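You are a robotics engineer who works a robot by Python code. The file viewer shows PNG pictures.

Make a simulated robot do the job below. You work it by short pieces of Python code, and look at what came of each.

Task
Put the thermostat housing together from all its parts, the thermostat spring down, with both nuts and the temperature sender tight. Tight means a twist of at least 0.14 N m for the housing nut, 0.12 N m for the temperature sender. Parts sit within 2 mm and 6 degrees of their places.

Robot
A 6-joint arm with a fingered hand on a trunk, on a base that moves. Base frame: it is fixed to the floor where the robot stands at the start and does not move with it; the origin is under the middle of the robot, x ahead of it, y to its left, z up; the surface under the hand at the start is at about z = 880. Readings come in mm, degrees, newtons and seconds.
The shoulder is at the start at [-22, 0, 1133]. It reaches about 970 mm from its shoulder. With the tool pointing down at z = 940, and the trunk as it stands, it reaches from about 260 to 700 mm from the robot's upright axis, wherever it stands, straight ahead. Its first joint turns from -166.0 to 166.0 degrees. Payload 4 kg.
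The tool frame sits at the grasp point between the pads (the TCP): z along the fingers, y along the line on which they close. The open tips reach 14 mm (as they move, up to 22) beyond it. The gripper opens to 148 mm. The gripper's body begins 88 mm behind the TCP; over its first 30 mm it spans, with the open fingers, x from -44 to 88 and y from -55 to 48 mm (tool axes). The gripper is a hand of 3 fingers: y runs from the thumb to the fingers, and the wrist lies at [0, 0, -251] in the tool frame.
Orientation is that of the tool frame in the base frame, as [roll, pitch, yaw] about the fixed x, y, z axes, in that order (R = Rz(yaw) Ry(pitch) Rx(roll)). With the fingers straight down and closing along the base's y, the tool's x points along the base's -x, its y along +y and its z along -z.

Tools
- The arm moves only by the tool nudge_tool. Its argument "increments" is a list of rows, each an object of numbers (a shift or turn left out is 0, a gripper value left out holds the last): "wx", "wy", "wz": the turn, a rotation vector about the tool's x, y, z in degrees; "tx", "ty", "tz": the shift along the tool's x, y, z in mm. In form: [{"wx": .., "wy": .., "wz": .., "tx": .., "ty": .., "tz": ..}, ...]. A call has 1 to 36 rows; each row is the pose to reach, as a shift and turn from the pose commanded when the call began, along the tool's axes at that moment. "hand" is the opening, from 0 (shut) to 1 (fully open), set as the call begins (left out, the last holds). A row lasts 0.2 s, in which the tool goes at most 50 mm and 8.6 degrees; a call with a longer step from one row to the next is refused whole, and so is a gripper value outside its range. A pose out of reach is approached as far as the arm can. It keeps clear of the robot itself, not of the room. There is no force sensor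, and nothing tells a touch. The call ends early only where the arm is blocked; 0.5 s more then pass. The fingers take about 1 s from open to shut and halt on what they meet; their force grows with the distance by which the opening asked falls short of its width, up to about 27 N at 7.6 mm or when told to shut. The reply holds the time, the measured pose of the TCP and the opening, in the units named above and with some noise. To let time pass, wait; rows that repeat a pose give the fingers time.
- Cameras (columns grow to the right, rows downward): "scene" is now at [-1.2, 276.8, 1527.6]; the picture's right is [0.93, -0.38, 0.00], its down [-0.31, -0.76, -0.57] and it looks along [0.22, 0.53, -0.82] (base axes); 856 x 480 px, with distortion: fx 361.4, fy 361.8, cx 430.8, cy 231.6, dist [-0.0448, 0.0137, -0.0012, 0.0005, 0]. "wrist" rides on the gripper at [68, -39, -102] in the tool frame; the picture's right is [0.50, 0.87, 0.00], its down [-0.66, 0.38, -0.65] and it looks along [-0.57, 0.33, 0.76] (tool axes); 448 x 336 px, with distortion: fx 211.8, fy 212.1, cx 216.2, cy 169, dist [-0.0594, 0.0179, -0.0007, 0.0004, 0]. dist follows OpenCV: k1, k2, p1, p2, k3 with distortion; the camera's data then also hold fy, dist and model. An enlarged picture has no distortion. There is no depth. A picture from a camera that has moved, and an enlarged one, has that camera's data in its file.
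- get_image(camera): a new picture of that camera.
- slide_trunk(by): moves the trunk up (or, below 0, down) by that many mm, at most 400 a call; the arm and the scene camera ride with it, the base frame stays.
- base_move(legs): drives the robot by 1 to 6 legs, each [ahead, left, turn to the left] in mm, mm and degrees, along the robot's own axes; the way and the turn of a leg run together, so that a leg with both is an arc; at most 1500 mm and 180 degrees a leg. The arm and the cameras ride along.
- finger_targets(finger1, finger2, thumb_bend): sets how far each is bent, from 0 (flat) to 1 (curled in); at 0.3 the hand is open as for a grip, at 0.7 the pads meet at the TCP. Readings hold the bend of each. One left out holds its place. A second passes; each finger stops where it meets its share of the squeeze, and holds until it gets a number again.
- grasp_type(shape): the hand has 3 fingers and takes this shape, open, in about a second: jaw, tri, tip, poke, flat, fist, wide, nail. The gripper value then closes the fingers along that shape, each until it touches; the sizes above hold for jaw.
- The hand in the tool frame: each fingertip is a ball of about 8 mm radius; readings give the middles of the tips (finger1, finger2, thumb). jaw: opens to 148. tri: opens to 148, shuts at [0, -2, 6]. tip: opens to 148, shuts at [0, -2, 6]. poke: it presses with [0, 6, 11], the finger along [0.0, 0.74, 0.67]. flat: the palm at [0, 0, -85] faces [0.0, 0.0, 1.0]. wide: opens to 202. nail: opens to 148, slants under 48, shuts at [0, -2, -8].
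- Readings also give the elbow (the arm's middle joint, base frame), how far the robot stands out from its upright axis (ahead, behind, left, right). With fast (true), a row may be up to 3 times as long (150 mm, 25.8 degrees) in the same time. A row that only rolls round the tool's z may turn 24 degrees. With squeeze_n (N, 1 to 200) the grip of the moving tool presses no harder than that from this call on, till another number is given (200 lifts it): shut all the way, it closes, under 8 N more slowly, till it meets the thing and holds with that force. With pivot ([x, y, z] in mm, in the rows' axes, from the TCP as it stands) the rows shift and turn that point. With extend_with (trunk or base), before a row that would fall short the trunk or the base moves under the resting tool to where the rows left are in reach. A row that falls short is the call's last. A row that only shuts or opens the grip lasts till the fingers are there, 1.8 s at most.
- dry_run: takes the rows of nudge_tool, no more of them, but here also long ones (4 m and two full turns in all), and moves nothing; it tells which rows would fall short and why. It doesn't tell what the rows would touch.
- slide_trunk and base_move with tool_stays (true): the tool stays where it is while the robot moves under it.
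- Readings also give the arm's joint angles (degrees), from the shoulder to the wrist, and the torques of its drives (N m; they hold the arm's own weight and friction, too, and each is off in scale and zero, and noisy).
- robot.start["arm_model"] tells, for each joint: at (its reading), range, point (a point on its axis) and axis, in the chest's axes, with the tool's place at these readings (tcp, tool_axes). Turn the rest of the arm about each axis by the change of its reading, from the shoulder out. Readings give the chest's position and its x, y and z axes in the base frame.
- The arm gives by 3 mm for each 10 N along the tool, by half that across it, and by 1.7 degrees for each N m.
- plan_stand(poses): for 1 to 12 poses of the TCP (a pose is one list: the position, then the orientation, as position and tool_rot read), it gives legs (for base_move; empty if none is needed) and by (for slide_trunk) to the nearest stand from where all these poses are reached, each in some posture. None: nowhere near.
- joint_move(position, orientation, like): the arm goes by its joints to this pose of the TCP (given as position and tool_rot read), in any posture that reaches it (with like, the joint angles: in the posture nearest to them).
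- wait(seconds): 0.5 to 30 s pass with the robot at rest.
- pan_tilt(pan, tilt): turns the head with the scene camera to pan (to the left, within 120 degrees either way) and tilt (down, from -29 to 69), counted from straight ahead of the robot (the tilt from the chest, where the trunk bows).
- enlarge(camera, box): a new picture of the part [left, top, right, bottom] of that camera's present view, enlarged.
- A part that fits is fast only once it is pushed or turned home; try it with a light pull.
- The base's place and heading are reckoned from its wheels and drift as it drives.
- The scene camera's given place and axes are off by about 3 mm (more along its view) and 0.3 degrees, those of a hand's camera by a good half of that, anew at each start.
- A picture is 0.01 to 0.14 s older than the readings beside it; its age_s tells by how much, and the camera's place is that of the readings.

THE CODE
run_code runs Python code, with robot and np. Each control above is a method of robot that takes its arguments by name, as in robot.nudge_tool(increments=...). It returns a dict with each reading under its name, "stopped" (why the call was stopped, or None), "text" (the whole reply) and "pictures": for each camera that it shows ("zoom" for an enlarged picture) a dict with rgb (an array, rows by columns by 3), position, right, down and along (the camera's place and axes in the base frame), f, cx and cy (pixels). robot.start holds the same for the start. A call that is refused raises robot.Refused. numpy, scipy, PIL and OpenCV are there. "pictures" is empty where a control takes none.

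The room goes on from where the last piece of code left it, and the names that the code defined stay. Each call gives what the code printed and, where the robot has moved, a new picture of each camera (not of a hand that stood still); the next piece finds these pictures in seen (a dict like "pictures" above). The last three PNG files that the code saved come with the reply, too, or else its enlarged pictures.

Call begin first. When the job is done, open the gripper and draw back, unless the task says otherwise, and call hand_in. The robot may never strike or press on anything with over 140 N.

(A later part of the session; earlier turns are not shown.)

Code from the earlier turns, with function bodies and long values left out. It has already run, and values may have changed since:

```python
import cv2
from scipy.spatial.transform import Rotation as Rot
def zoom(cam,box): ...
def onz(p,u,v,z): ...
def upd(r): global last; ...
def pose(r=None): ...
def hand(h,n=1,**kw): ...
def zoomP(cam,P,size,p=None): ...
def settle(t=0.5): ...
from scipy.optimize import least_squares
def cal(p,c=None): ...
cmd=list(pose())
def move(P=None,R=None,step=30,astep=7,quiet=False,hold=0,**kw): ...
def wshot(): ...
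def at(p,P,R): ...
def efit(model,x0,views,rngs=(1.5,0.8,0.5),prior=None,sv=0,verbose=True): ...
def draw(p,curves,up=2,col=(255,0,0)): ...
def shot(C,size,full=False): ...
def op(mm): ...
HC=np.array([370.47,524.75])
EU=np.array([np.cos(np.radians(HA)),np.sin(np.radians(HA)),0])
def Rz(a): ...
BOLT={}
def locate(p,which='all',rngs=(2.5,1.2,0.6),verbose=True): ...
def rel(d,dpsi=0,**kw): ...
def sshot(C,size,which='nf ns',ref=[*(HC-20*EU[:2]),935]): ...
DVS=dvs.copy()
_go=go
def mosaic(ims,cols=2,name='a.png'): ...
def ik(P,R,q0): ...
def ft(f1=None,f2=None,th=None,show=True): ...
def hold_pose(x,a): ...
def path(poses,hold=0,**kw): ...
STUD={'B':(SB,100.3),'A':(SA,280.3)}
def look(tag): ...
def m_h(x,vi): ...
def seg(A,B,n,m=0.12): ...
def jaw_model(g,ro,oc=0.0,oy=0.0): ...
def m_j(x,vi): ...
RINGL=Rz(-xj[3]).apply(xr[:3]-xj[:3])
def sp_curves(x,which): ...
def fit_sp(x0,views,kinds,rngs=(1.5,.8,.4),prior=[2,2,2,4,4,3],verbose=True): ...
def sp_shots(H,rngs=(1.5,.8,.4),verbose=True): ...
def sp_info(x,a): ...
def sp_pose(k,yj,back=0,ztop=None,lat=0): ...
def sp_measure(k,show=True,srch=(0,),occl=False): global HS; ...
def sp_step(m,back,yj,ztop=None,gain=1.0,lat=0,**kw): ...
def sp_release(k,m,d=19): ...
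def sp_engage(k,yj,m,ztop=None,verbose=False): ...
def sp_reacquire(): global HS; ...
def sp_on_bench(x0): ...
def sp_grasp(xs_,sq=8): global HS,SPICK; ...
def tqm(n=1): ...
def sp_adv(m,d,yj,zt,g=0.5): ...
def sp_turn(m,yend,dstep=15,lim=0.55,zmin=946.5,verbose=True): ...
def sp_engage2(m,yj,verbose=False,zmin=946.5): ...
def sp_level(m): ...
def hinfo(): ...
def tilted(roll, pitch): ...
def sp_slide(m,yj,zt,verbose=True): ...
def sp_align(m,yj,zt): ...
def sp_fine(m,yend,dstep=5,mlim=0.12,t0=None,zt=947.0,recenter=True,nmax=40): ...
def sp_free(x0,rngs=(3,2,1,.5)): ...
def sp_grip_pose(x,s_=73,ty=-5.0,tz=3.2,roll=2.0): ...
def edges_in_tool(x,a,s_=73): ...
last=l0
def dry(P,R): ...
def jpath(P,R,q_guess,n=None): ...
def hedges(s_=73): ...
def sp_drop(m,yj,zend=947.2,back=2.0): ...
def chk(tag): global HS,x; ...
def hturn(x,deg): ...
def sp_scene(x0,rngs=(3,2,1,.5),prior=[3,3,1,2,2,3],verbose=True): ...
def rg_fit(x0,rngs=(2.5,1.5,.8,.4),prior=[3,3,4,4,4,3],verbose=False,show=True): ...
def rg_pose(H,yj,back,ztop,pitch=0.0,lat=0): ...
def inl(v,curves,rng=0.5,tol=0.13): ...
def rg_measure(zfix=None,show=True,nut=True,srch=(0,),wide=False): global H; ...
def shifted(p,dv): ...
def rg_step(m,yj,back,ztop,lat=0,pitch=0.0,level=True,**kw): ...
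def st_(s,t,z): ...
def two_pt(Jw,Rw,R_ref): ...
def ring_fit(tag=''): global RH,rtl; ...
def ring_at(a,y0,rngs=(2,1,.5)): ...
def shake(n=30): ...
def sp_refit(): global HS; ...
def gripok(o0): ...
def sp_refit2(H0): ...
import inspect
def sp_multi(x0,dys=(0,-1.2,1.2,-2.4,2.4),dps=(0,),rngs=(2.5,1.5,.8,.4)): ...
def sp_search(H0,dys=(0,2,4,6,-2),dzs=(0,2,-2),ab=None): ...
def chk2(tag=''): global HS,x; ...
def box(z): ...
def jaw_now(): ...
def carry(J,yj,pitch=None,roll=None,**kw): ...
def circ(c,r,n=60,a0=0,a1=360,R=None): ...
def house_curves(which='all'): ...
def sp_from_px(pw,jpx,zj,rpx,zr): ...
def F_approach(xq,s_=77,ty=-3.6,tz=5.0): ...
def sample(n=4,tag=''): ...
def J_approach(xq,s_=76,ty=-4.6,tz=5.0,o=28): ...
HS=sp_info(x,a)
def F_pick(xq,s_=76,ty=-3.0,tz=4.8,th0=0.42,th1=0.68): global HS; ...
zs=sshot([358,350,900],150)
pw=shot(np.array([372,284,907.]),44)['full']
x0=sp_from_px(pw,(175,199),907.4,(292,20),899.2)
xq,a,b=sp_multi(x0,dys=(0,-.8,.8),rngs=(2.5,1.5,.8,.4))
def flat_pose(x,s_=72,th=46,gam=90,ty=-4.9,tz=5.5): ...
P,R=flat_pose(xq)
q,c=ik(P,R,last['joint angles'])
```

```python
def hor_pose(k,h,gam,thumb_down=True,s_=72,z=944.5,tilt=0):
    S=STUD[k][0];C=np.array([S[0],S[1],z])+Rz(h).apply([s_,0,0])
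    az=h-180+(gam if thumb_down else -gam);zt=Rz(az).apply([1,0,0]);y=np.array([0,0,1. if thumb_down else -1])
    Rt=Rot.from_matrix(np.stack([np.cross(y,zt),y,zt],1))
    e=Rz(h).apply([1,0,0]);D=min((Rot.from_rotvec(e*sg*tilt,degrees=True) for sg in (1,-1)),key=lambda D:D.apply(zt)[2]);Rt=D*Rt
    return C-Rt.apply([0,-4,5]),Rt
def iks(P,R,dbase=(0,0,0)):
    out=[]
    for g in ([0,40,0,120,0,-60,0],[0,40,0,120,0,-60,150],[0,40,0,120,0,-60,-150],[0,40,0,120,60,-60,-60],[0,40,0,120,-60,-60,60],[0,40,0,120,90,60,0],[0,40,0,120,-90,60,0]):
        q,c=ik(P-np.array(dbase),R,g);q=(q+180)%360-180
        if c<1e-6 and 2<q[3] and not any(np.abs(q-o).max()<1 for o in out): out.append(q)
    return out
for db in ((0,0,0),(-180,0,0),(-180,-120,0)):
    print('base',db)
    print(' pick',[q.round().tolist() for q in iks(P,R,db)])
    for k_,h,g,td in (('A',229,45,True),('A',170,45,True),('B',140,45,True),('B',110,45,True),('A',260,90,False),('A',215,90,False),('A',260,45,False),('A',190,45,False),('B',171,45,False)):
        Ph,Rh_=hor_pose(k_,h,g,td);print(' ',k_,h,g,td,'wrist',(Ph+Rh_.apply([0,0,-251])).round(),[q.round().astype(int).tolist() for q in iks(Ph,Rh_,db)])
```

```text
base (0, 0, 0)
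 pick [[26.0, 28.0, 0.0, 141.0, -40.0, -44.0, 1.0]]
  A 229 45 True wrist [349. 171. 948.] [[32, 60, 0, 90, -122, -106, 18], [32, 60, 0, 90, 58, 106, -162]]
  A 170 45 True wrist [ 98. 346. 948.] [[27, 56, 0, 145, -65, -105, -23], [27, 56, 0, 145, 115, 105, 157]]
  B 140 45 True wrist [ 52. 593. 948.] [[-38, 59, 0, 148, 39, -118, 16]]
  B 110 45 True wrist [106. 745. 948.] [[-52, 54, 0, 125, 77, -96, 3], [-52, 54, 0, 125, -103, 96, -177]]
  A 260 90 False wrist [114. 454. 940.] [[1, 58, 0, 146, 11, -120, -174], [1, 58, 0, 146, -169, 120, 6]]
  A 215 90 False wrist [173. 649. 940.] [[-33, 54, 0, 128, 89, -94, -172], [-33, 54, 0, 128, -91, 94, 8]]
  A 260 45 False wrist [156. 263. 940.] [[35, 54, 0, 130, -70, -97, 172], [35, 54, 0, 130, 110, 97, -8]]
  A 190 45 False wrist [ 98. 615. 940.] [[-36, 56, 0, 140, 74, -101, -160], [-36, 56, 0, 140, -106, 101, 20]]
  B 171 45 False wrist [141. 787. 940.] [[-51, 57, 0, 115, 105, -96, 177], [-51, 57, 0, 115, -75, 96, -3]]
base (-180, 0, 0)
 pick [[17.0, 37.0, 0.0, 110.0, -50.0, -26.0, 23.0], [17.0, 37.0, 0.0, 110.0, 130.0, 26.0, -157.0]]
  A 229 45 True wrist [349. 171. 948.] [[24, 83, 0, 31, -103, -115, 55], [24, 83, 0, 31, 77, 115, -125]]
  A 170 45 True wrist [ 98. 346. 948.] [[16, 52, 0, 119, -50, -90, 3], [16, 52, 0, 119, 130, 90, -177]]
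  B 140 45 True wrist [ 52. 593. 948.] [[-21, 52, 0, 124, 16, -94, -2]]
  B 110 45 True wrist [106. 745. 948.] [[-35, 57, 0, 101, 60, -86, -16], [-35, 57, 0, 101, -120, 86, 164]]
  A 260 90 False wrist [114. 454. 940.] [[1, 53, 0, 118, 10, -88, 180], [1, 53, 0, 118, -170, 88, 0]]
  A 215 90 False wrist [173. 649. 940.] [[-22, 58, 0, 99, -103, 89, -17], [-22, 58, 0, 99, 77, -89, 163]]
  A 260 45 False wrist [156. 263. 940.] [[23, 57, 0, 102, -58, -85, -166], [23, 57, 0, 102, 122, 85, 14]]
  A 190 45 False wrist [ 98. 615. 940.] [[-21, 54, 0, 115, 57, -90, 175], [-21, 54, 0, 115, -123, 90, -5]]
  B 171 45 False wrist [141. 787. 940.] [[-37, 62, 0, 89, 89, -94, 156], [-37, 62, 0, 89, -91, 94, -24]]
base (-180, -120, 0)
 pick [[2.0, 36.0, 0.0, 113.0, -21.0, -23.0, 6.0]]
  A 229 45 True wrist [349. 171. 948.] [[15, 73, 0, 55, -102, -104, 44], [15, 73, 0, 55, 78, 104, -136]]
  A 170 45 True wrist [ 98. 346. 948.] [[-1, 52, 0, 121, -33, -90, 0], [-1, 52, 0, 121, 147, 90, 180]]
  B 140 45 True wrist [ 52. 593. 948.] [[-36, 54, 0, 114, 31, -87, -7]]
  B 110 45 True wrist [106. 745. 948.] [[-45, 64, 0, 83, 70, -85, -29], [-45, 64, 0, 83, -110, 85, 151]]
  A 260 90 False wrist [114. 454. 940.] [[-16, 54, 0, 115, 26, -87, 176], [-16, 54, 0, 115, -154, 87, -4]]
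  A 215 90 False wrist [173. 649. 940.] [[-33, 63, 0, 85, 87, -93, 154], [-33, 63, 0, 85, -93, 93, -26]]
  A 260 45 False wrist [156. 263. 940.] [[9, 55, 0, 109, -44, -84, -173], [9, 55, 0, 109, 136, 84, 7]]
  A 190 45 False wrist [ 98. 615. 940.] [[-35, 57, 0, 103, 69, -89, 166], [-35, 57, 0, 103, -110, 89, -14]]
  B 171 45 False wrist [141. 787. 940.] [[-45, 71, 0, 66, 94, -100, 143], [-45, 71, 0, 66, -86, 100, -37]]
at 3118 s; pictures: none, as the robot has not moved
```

```python
rel([0,0,40],step=10,quiet=True);rel([-20,-10,70],step=20,quiet=True)
ims=[]
for pan in (120,-120):
    upd(robot.pan_tilt(pan=pan,tilt=55));p=robot.get_image(camera='scene')['pictures']['scene']
    foot=[np.array([[-260+300*np.cos(t),455+300*np.sin(t),0] for t in np.linspace(0,6.28,80)])]
    ims.append(draw(p,foot,up=2));print(p['position'])
upd(robot.pan_tilt(pan=-15,tilt=50))
mosaic(ims,cols=1)
```

```text
[-144.1  727.3 1527.8]
[-143.2  602.5 1527.8]
at 3129 s; pictures: scene, wrist, a.png
```

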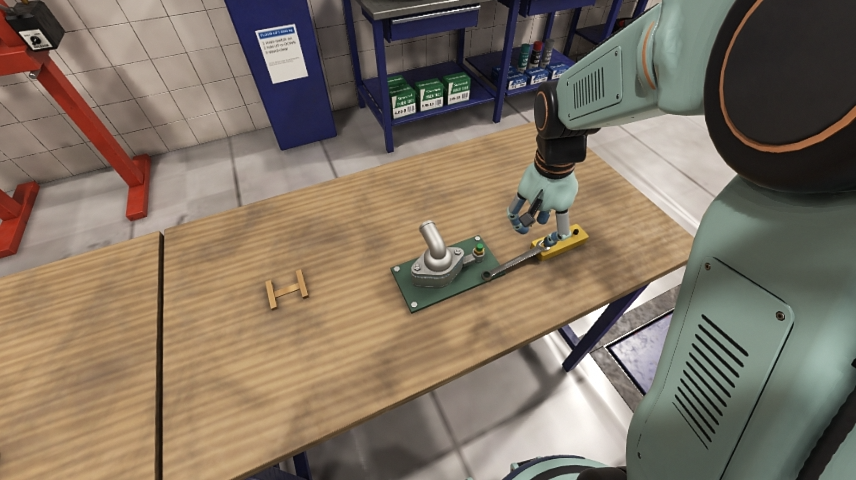

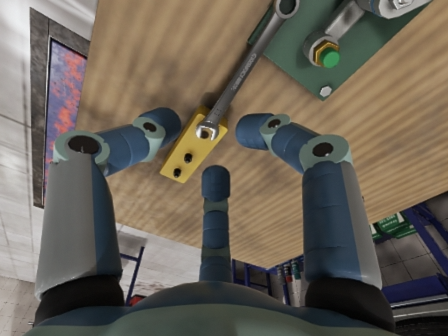

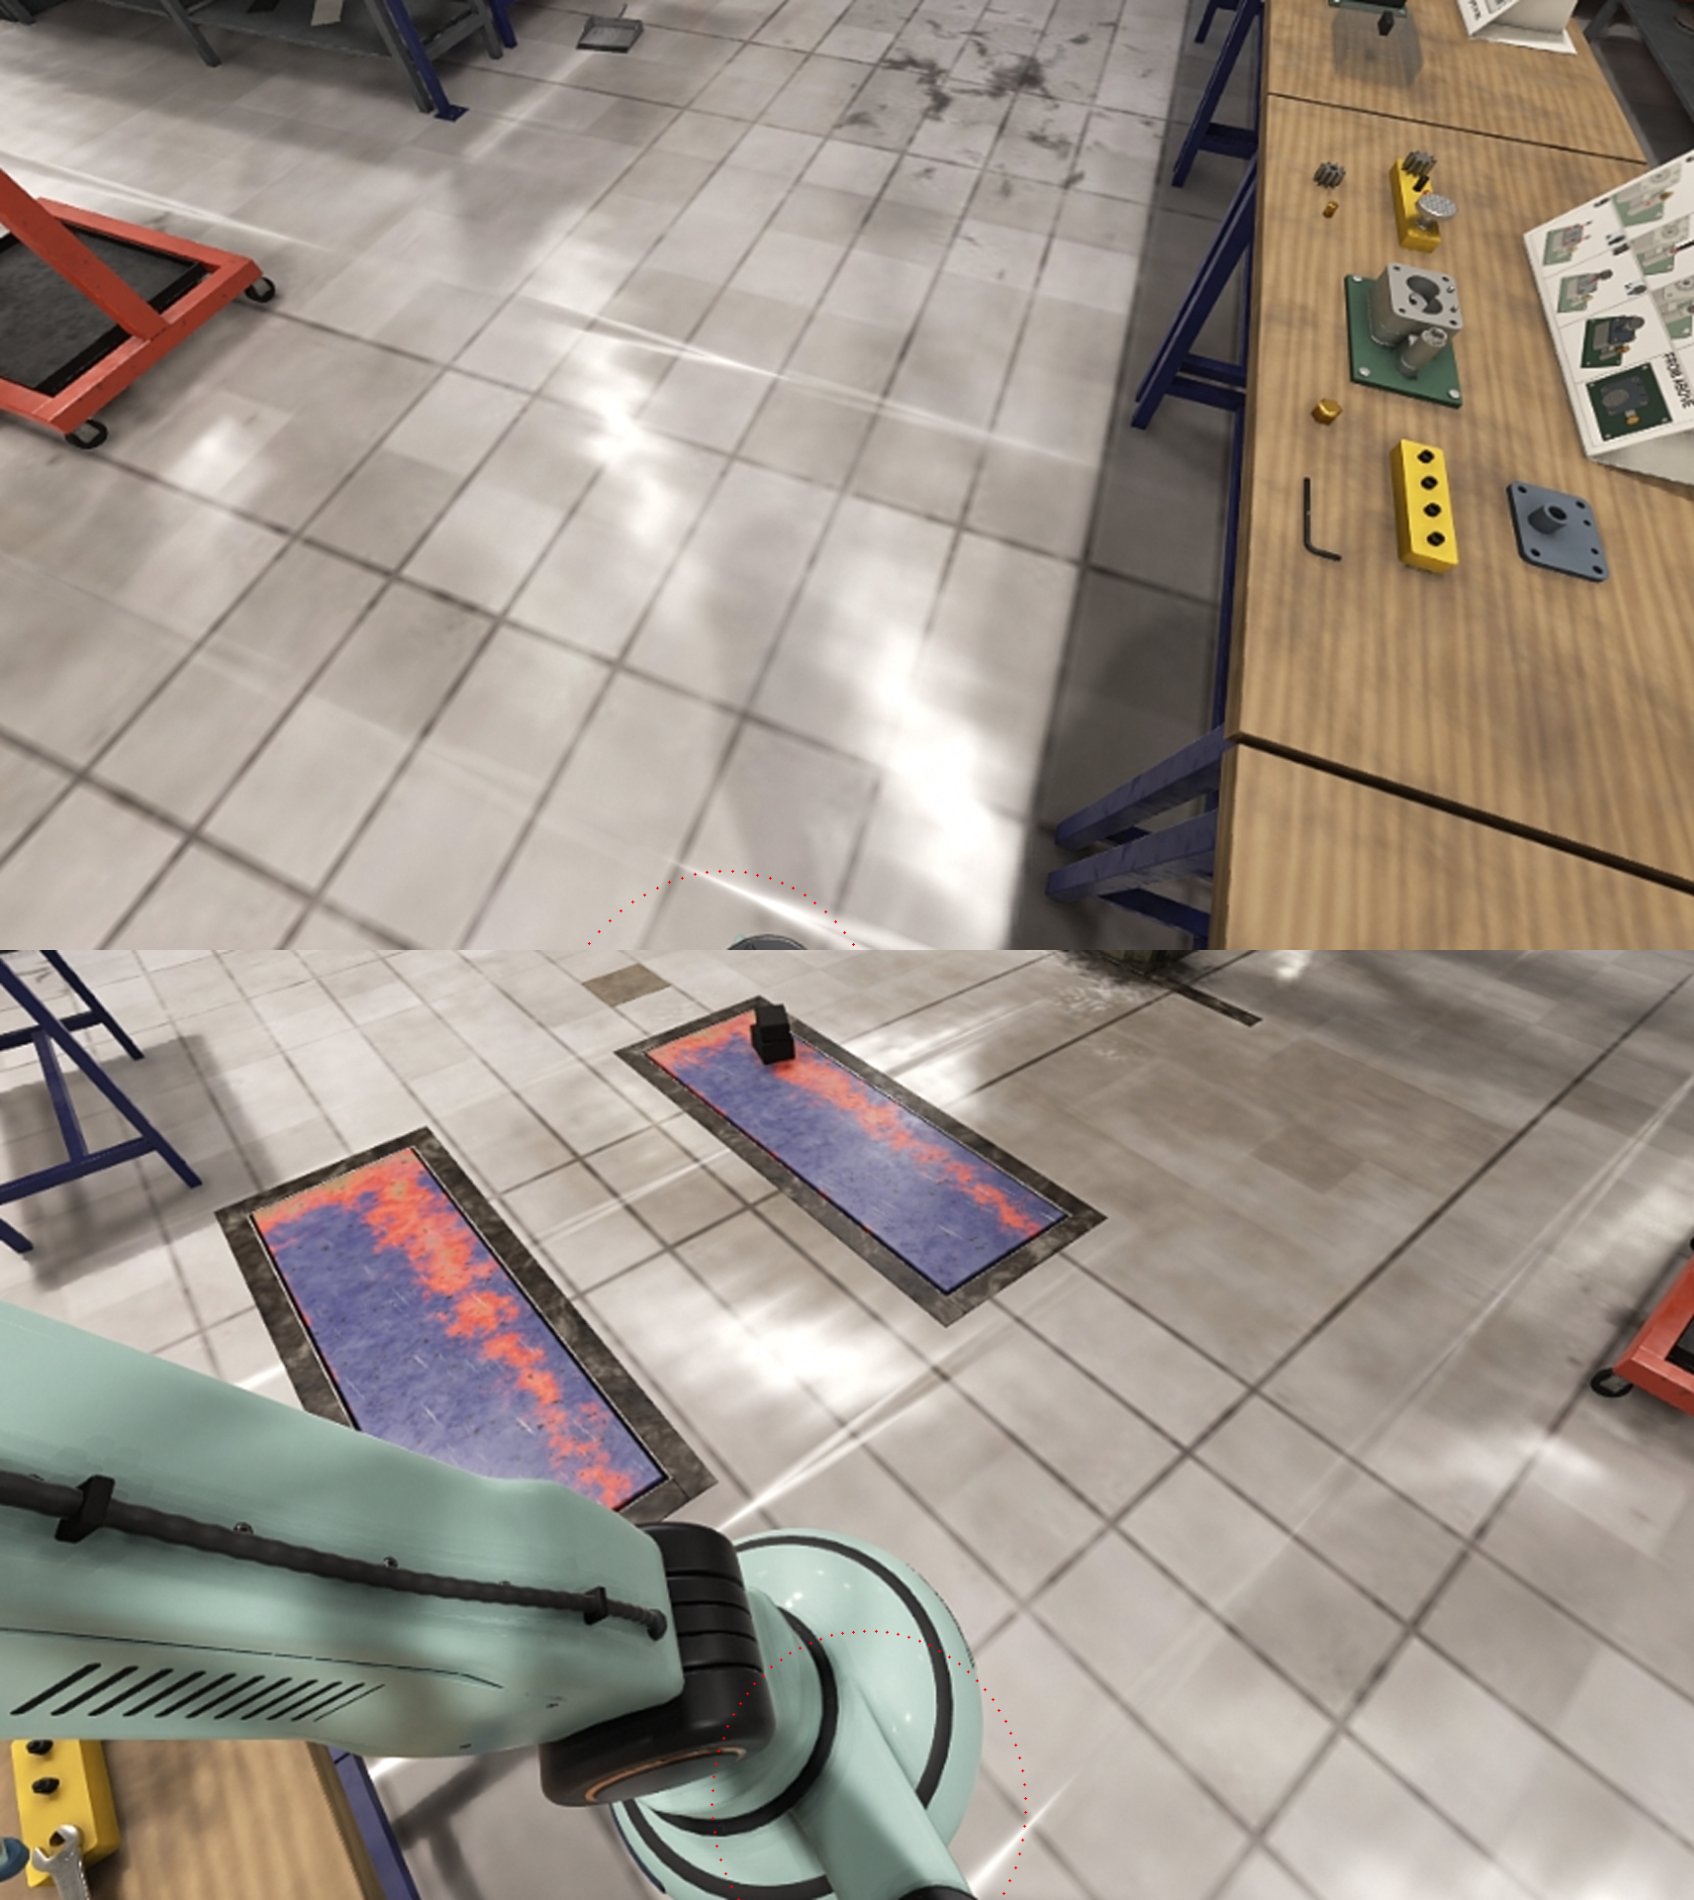

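```python
r=upd(robot.base_move(legs=[[-170,0,0]]));print(r['stopped'],r['text'])
upd(robot.pan_tilt(pan=-18,tilt=45));settle()
cmd[0],cmd[1]=pose()
p=robot.get_image(camera='scene')['pictures']['scene'];b=zoomP('scene',[*(HC-20*EU[:2]),935],190,p);b['position']=b['position']+DVS
mosaic([draw(b,house_curves('all'))],cols=1)
```

```text
None time_s: 3131.1
position: [171.2, 346.2, 1030.4]
tool_rot: [179.8, 4.8, 103.3]
opening: 33.1
shape: fingers
bend: [0.62, 0.62, 0.57]
fingertips: [[20.2, 10.9, 6.0], [-19.6, 11.5, 5.7], [-0.2, -32.7, 5.7]]
joint angles: [13.0, 11.4, 0.0, 112.5, -3.6, 47.0, -23.0]
joint torques: [0.7, -13.06, 0.0, -5.58, -0.07, -0.04, -0.04]
elbow: [-114.3, 432.4, 1479.0]
trunk travel left (down, up): [-282.0, 34.0]
robot x, y, heading: [-244.4, 454.1, 0.9]
stands out: [463.0, 273.0, 351.0, 260.0]
chest position: [-296.5, 453.1, 1138.8]
chest axes: [[0.9923, 0.0139, -0.1231], [-0.014, 0.9999, 0.0], [0.1231, 0.0017, 0.9924]]
head pan, tilt: [-14.9, 50.0]
at 3133 s; pictures: scene, wrist, a.png
```

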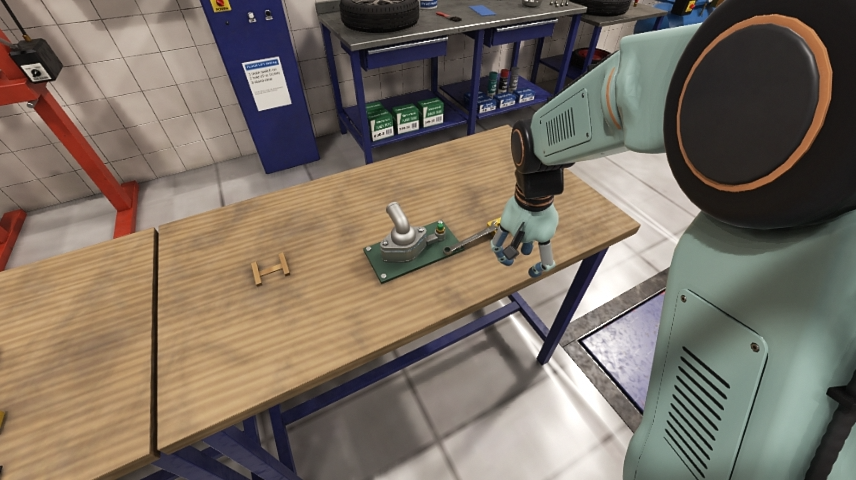

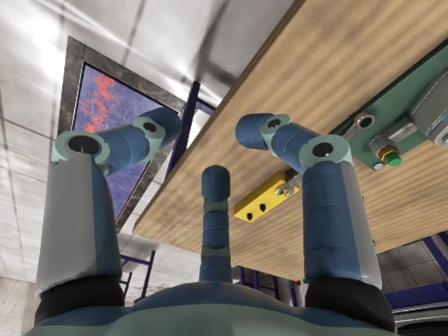

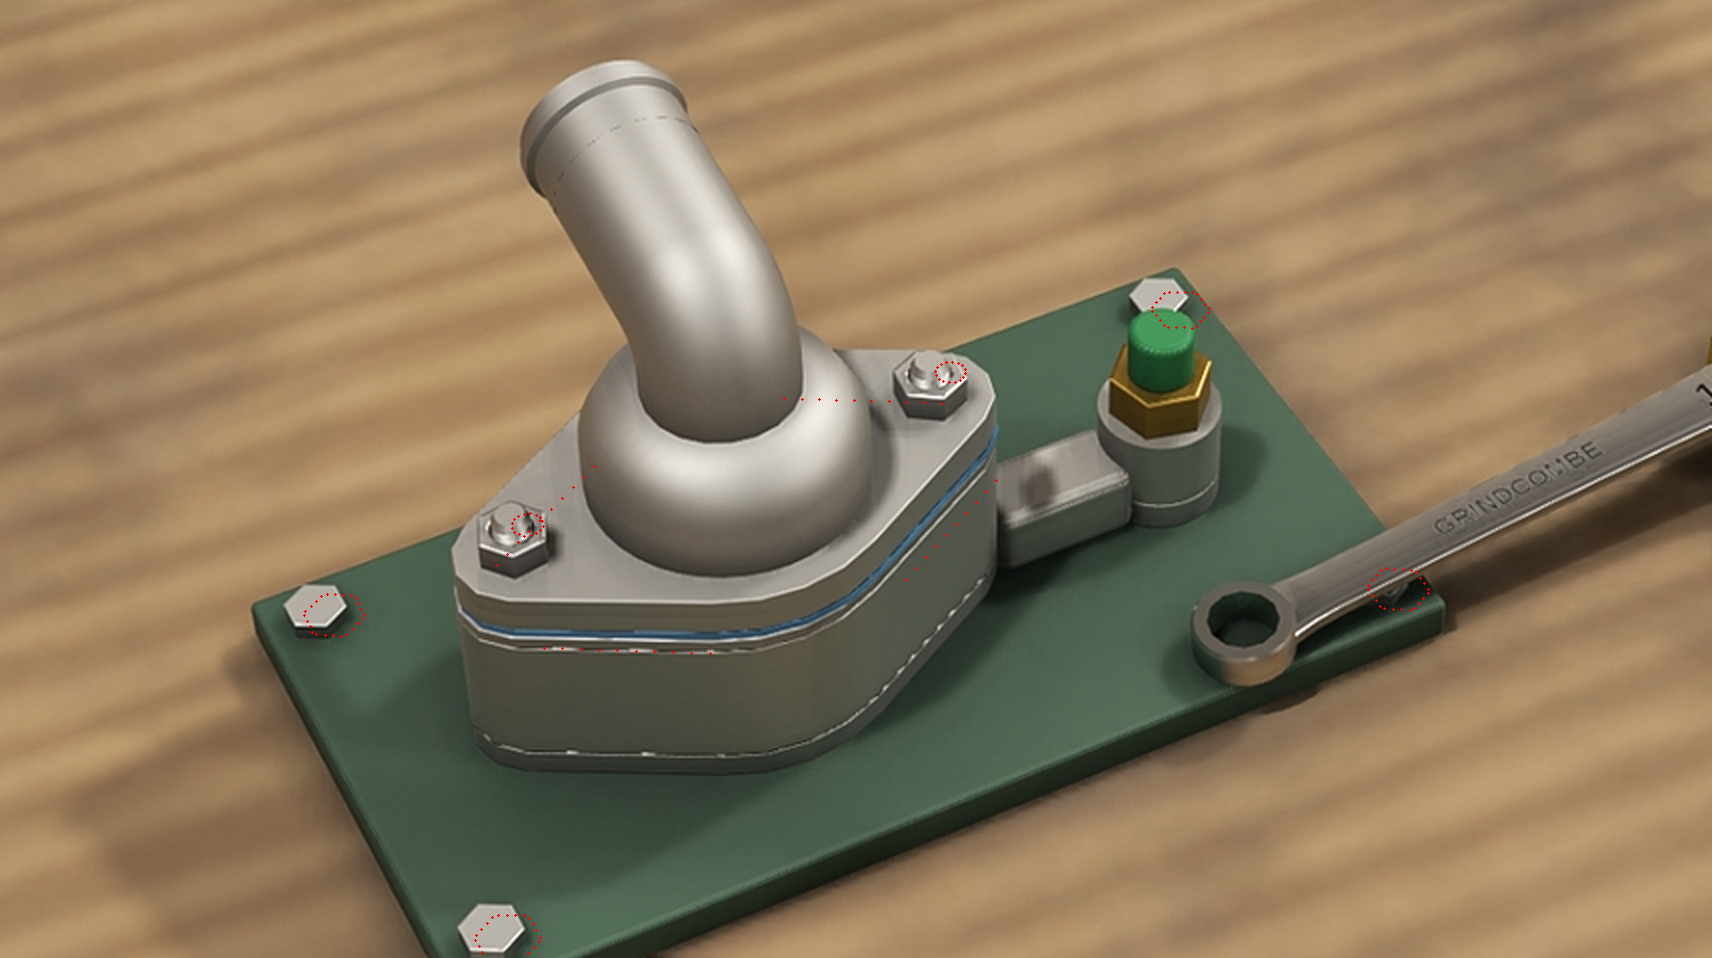

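```python
if 'robot_raw' not in globals(): robot_raw=robot
WT={'R':Rot.identity(),'t':np.zeros(3)}   # world = R*reported + t
def fixr(r):
    if not isinstance(r,dict): return r
    R_,t_=WT['R'],WT['t'];r=dict(r)
    for kk in ('position','chest position','elbow'):
        if kk in r: r[kk]=(R_.apply(np.array(r[kk],float))+t_).round(2).tolist()
    if 'tool_rot' in r: r['tool_rot']=(R_*Rot.from_euler('xyz',r['tool_rot'],degrees=True)).as_euler('xyz',degrees=True).round(2).tolist()
    if 'chest axes' in r: r['chest axes']=R_.apply(np.array(r['chest axes'],float)).tolist()
    if r.get('pictures'):
        P_={}
        for nm,p in r['pictures'].items():
            p=dict(p);p['position']=R_.apply(np.array(p['position'],float))+t_
            for kk in ('right','down','along'): p[kk]=R_.apply(np.array(p[kk],float))
            P_[nm]=p
        r['pictures']=P_
    return r
class Prox:
    def __getattr__(s,n):
        f=getattr(robot_raw,n)
        if callable(f) and not isinstance(f,type): return lambda *a,**k: fixr(f(*a,**k))
        return f
robot=Prox()
def wt_add(dx,dy,dth,c=None):
    """a world point X is seen at c+Rz(dth)(X-c)+d in the present frame: fold the inverse into WT"""
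    c=np.array([HC[0],HC[1],0]);Ri=Rz(-dth);d=np.array([dx,dy,0.])
    WT['t']=c+Ri.apply(WT['t']-d-c);WT['R']=Ri*WT['R'];cmd[0]=c+Ri.apply(cmd[0]-d-c);cmd[1]=Ri*cmd[1];print('WT',WT['R'].as_rotvec(degrees=True),WT['t'])
def reg(views,x0=(0,0,0),which='nf',rngs=(2,1,.5),dz=False):
    cs=house_curves(which);c=np.array([HC[0],HC[1],0])
    x,_=efit(lambda x,vi:[(c+Rz(x[2]).apply(P-c)+[x[0],x[1],x[3] if dz else 0],Rz(x[2]).apply(Tn),pol,m) for P,Tn,pol,m in cs],list(x0)+[0],views,rngs=rngs,prior=[2,2,1,1],verbose=True);return x
obs={'bFL':(315,605),'bNL':(490,925),'bFR':(1158,297)}
A_=np.array([BOLT[n][:2] for n in obs]);B_=np.array([onz(b,u/2,v/2,893.5)[:2] for u,v in obs.values()]);print(B_-A_)
f_=lambda x:((Rz(x[2]).apply(np.c_[A_-HC[:2],np.zeros(3)])[:,:2]+HC[:2]+x[:2])-B_).ravel()
s0=least_squares(f_,[0,0,0]).x;print(s0);xr=reg([b],s0);print(xr)
wt_add(*xr[:3]);settle();print(last['position'],cmd[0])
```

```text
[[3.84 3.11]
 [4.   2.45]
 [5.05 3.34]]
[4.36 2.88 0.36]
fit [4.19 2.99 0.49 0.  ] n 99 med mm 0.125
[4.19 2.99 0.49 0.  ]
WT [ 0.    0.   -0.49] [-8.68  0.23  0.  ]
[165.77, 344.95, 1030.2] [ 165.77  344.95 1030.2 ]
at 3133 s; pictures: scene, wrist
```

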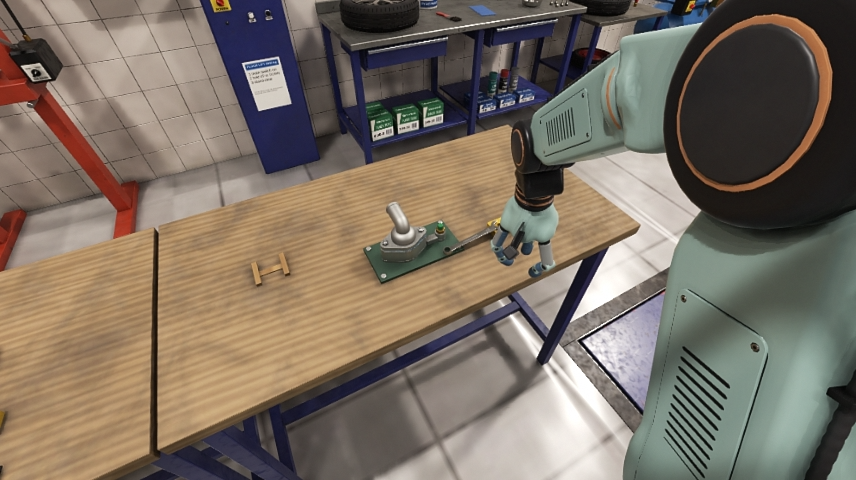

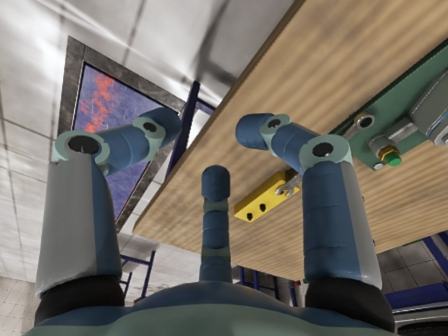

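```python
print(type(robot));zs=sshot([358,350,900],150);print(zs['d']);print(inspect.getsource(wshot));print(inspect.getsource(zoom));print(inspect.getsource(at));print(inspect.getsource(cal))
```

```text
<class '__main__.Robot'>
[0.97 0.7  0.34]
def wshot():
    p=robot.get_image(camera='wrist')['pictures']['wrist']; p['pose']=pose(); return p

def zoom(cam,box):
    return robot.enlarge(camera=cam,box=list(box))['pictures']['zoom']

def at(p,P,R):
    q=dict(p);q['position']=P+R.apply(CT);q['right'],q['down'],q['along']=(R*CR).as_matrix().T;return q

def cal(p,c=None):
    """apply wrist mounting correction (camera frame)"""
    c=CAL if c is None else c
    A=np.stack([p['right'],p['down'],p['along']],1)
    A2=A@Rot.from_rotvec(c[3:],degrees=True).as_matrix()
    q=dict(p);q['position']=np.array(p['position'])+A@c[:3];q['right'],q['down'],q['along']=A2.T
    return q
at 3133 s; pictures: 6044_zoom.png, 6045_zoom.png
```

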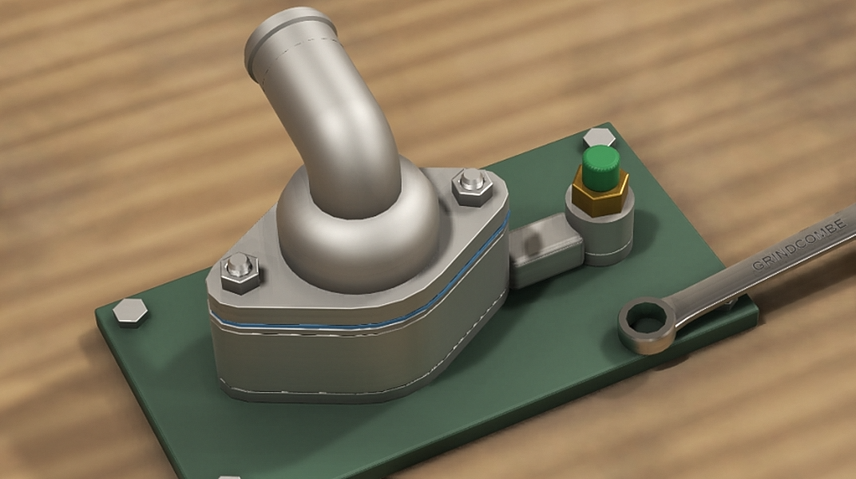

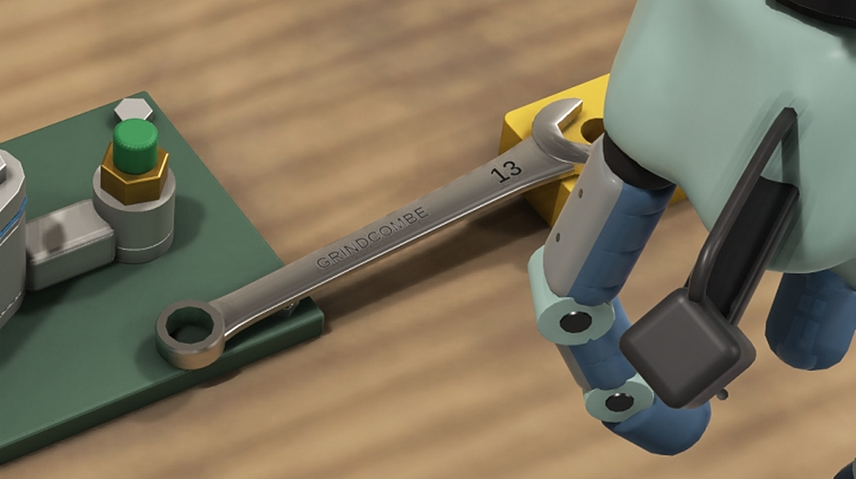

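```python
_fix0=fixr
def fixr(r):
    if not isinstance(r,dict) or r.get('_fx'): return r
    r=_fix0(r);r['_fx']=True;return r
def upd(r):
    global last
    r=fixr(r)
    if 'position' in r: last=r
    return r
def gi(cam): return fixr(robot.get_image(camera=cam))['pictures'][cam]
def wshot():
    p=gi('wrist');p['pose']=pose();return p
def zoom(cam,box): return fixr(robot.enlarge(camera=cam,box=list(box)))['pictures']['zoom']
_zoomP0=zoomP
def zoomP(cam,P,size,p=None): return _zoomP0(cam,P,size,p or gi(cam))
def sshot(C,size,which='nf',ref=[*(HC-20*EU[:2]),925]):
    p=gi('scene');b=zoomP('scene',ref,190,p);b['position']=b['position']+DVS
    d=locate(b,which,rngs=(3,1.5,0.8),verbose=False);b['position']=b['position']+d
    z=zoomP('scene',C,size,p);z['position']=z['position']+DVS+d;z['ref']=b;z['d']=d;z['full']=p
    return z
def go(P=None,psi=None,**kw):
    Pp=cmd[0] if P is None else P
    if psi is not None:
        c=last['chest position'];az=np.degrees(np.arctan2(Pp[1]-c[1],Pp[0]-c[0]-30));assert abs(az+90-psi)<169,('roll limit',az,psi)
    return _go(P,psi,**kw)
settle();print(last['position'],cmd[0],sshot([358,350,900],150)['d'])
move([330,352,990],None,step=25,quiet=True);move([345,350,940],None,step=15,hold=2)
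ft(0.645,0.645,0.5,show=False)
x2,a,b=sp_multi(xq,dys=(0,-.8,.8),rngs=(3,2,1.5,.8,.4));print('before',xq[:3],(xq[:3]+Rot.from_rotvec(xq[3:],degrees=True).apply(RINGL)))
mosaic([draw(a,sp_curves(x2,'j')),draw(b,sp_curves(x2,'r'))])
```

```text
[165.77, 344.95, 1030.2] [ 165.77  344.95 1030.2 ] [ 0.56 -0.09 -0.79]
t 3137.2 pos [345.41, 349.32, 941.1] rot [179.9, 4.8, 102.81] err [ 0.41 -0.68  1.1 ] [-0. -0. -0.] open 33.1 stop None []
score 89 [371.78 281.46 906.66] [ -1.8  -4.1 -60.8] ring [336.2 427.5 899.1]
before [373.26 281.12 907.69] [337.47 427.1  899.72]
at 3138 s; pictures: scene, wrist, a.png
```

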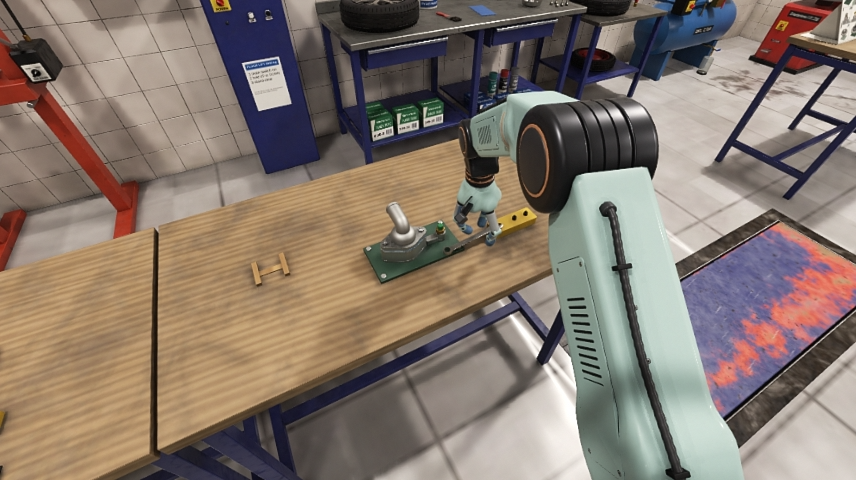

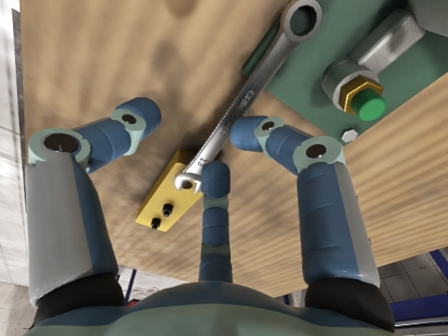

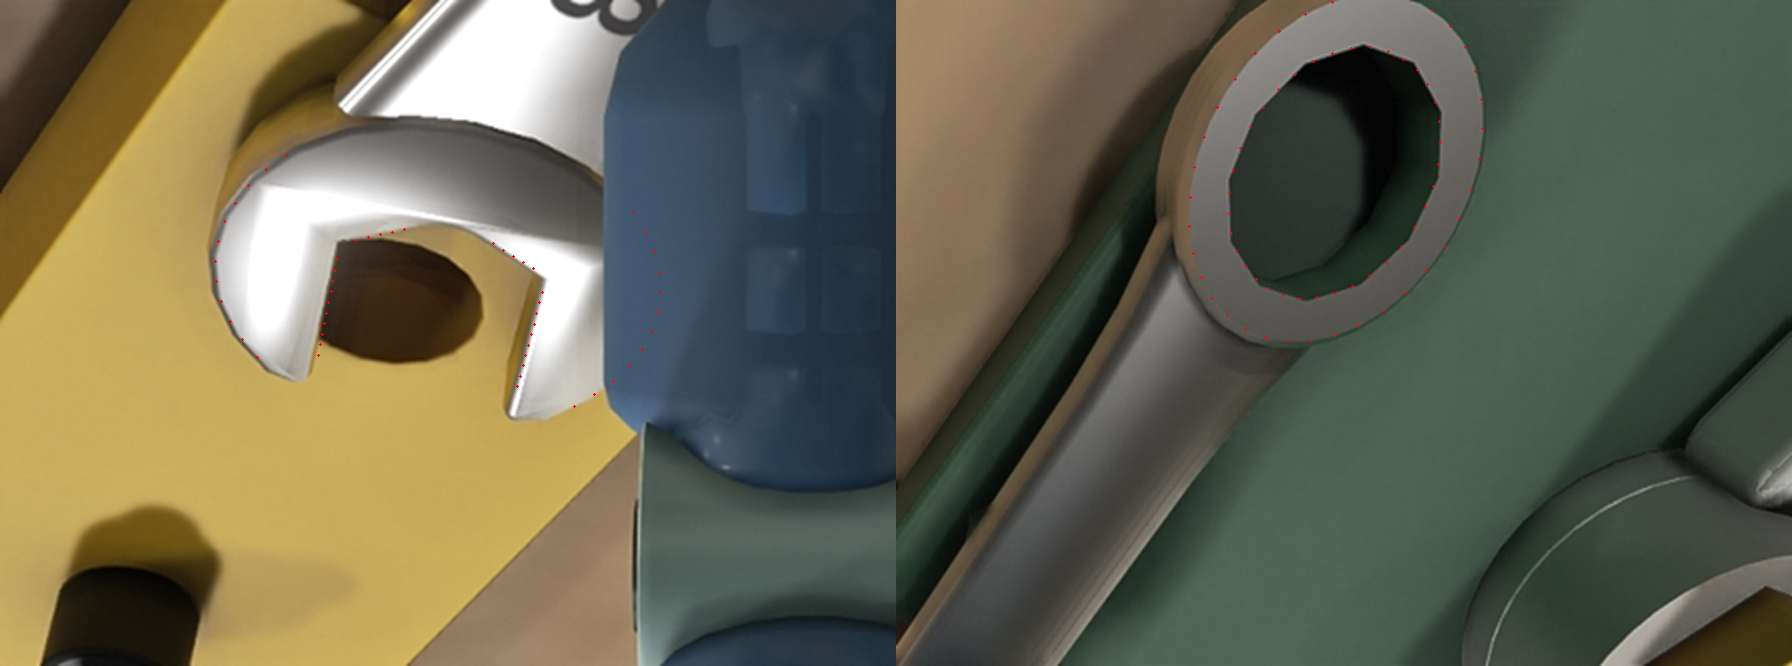

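```python
wt_add(-1.2,0.3,0);settle();DVS=DVS+np.array([-1.2,0.3,0])+np.array([0.3,0,-0.5])
print(sshot([358,350,900],150)['d'])
r=hand(op(24),3,squeeze_n=6)
P,R=flat_pose(xq,th=46)
move([320,345,965],None,step=15,quiet=True)
Ppre=P-R.apply([0,0,40])+[0,0,25]
W,q1=jpath(Ppre,R,[17,37,0,110,-50,-26,23])
print(q1.round(),np.array([w[0] for w in W]).round()[::2].tolist())
```

```text
WT [ 0.    0.   -0.49] [-7.48 -0.07  0.  ]
[ 0.5  -0.1  -0.43]
[ 19.  28.   0. 117. -56. -26.  29.] [[323.0, 332.0, 962.0], [330.0, 310.0, 957.0], [336.0, 292.0, 954.0], [342.0, 279.0, 953.0], [347.0, 271.0, 953.0], [351.0, 268.0, 953.0], [353.0, 272.0, 954.0], [353.0, 280.0, 955.0], [350.0, 294.0, 956.0], [344.0, 312.0, 957.0], [334.0, 334.0, 959.0]]
at 3141 s; pictures: scene, wrist, 6059_zoom.png, 6060_zoom.png
```

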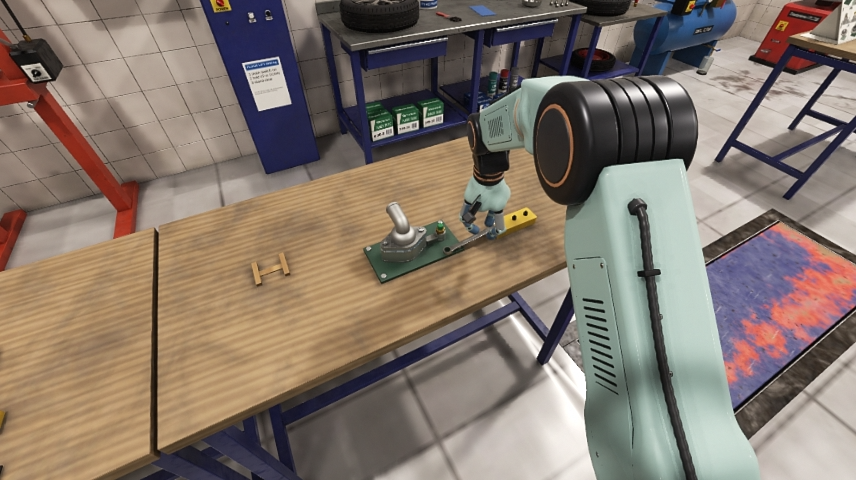

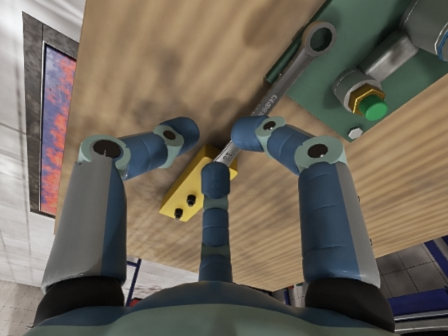

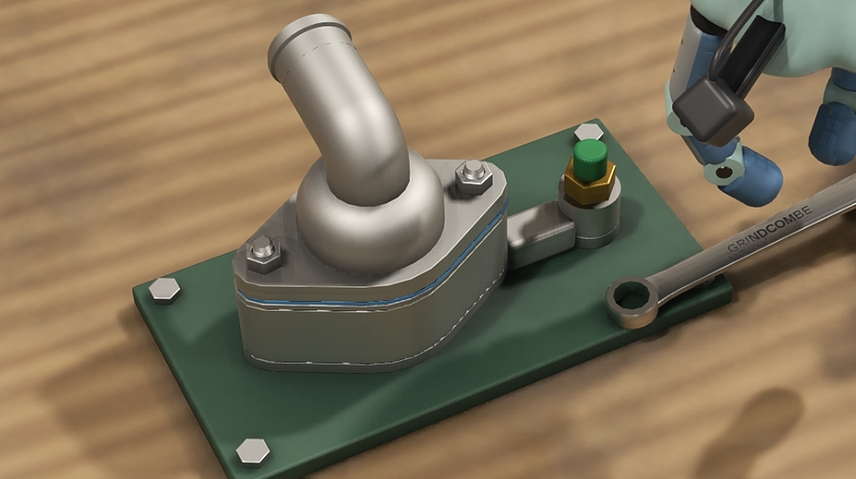

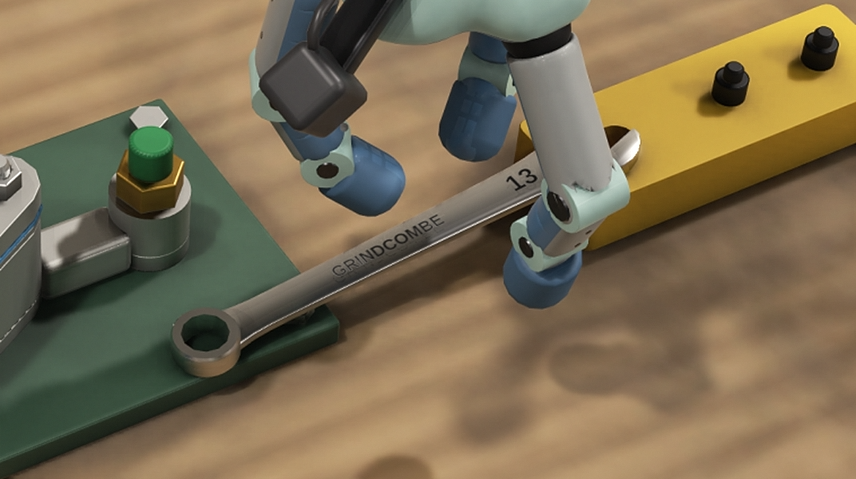

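```python
rel([0,0,20],quiet=True)
W,q1=jpath(Ppre+[0,0,20],R,[17,37,0,110,-50,-26,23]);path(W,hold=2);print(last['joint angles'],last['position'],cmd[0])
move(P-R.apply([0,0,22]),R,step=12,hold=2)
x2,a,b=sp_multi(xq,dys=(0,-.8,.8),rngs=(3,2,1.5,.8,.4))
print(edges_in_tool(x2,a,72),last['fingertips'])
mosaic([draw(a,sp_curves(x2,'j')),draw(b,sp_curves(x2,'r'))])
```

```text
[19.0, 25.3, 0.0, 116.9, -61.7, -24.3, 34.6] [326.89, 346.08, 981.1] [327.04 346.44 980.47]
t 3148.6 pos [341.21, 348.16, 923.1] rot [134.1, 4.7, 103.81] err [ 1.36 -0.4   0.09] [-0.14  0.06  0.01] open 24.5 stop None []
score 101 [372.98 280.98 907.54] [ -1.2  -4.4 -60.6] ring [336.9 426.9 899.7]
[array([ 0.7, -9.5, 22.4]), array([ 0.7, -1.1, 31. ])] [[17.1, 9.9, 6.8], [-17.0, 9.5, 5.6], [0.3, -20.1, 5.8]]
at 3149 s; pictures: scene, wrist, a.png
```

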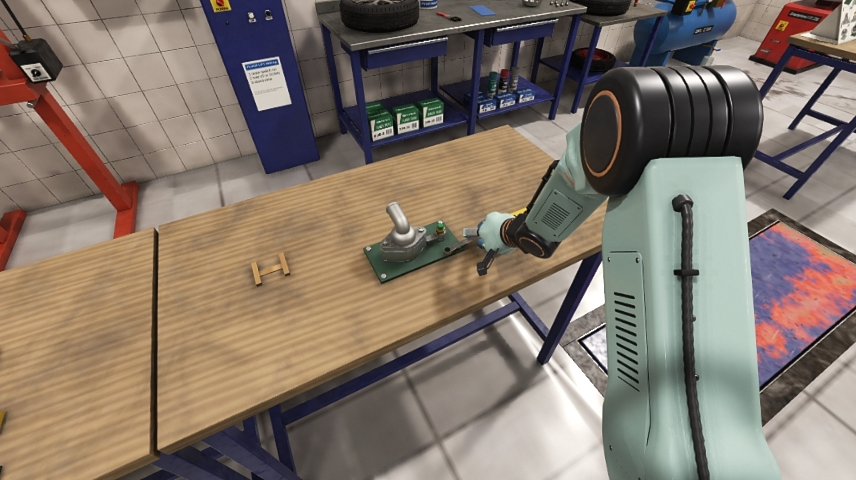

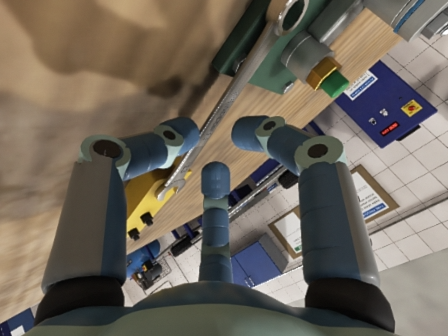

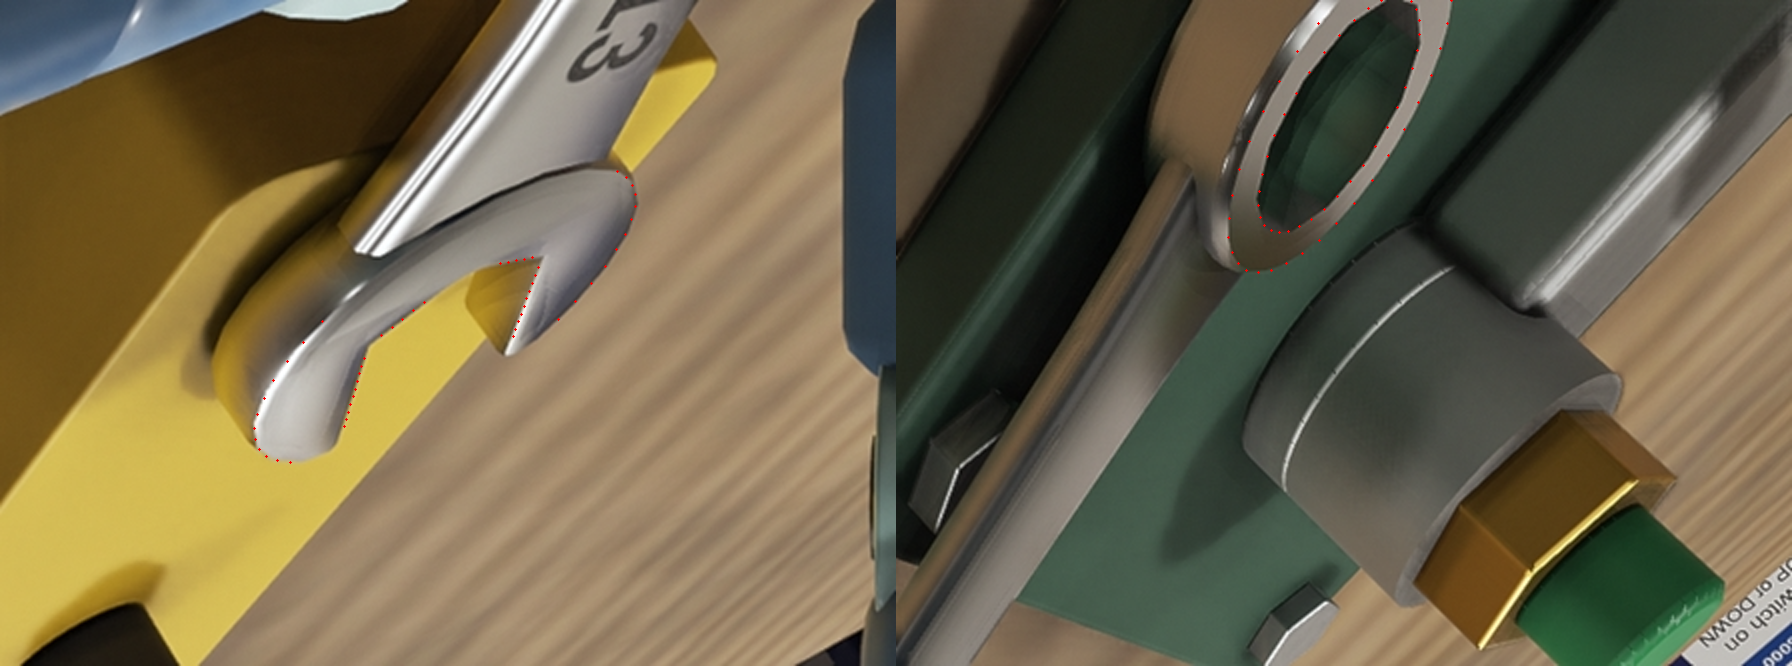

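```python
rel(R.apply([0,0.3,14]),step=5,quiet=True,hold=2)
x2,a,b=sp_shots(hold_pose(xq,{'T':cmd}),verbose=False,rngs=(2,1,.5));E=np.mean(edges_in_tool(x2,a,72),0);print(E,last['fingertips'])
rel(R.apply([0,(E[1]+5.5),E[2]-6.2]),step=2.5,quiet=True,hold=2)
x2,a,b=sp_shots(hold_pose(xq,{'T':cmd}),verbose=False,rngs=(2,1,.5));E=np.mean(edges_in_tool(x2,a,72),0);print(E,last['fingertips'],last['position']);sample(2)
```

```text
[ 0.3  -5.2  14.05] [[17.1, 9.9, 6.8], [-17.0, 9.5, 5.6], [0.3, -20.1, 5.8]]
[ 0.4 -5.5  6.2] [[17.1, 9.9, 6.8], [-17.0, 9.5, 5.6], [0.3, -20.1, 5.8]] [355.94, 352.04, 908.7]
 3151.3 [[17.1, 9.9, 6.8], [-17.0, 9.5, 5.6], [0.3, -20.1, 5.8]] [0.64, 0.64, 0.63] 24.5 [1.08, -18.23, 0.01, -3.91, 0.11, -0.77, -0.02]
 3151.6 [[17.1, 9.9, 6.8], [-17.0, 9.5, 5.6], [0.3, -20.1, 5.8]] [0.64, 0.64, 0.63] 24.5 [1.14, -18.46, 0.07, -3.77, 0.11, -0.77, -0.01]
at 3152 s; pictures: scene, wrist, 6074_zoom.png, 6077_zoom.png, 6078_zoom.png
```

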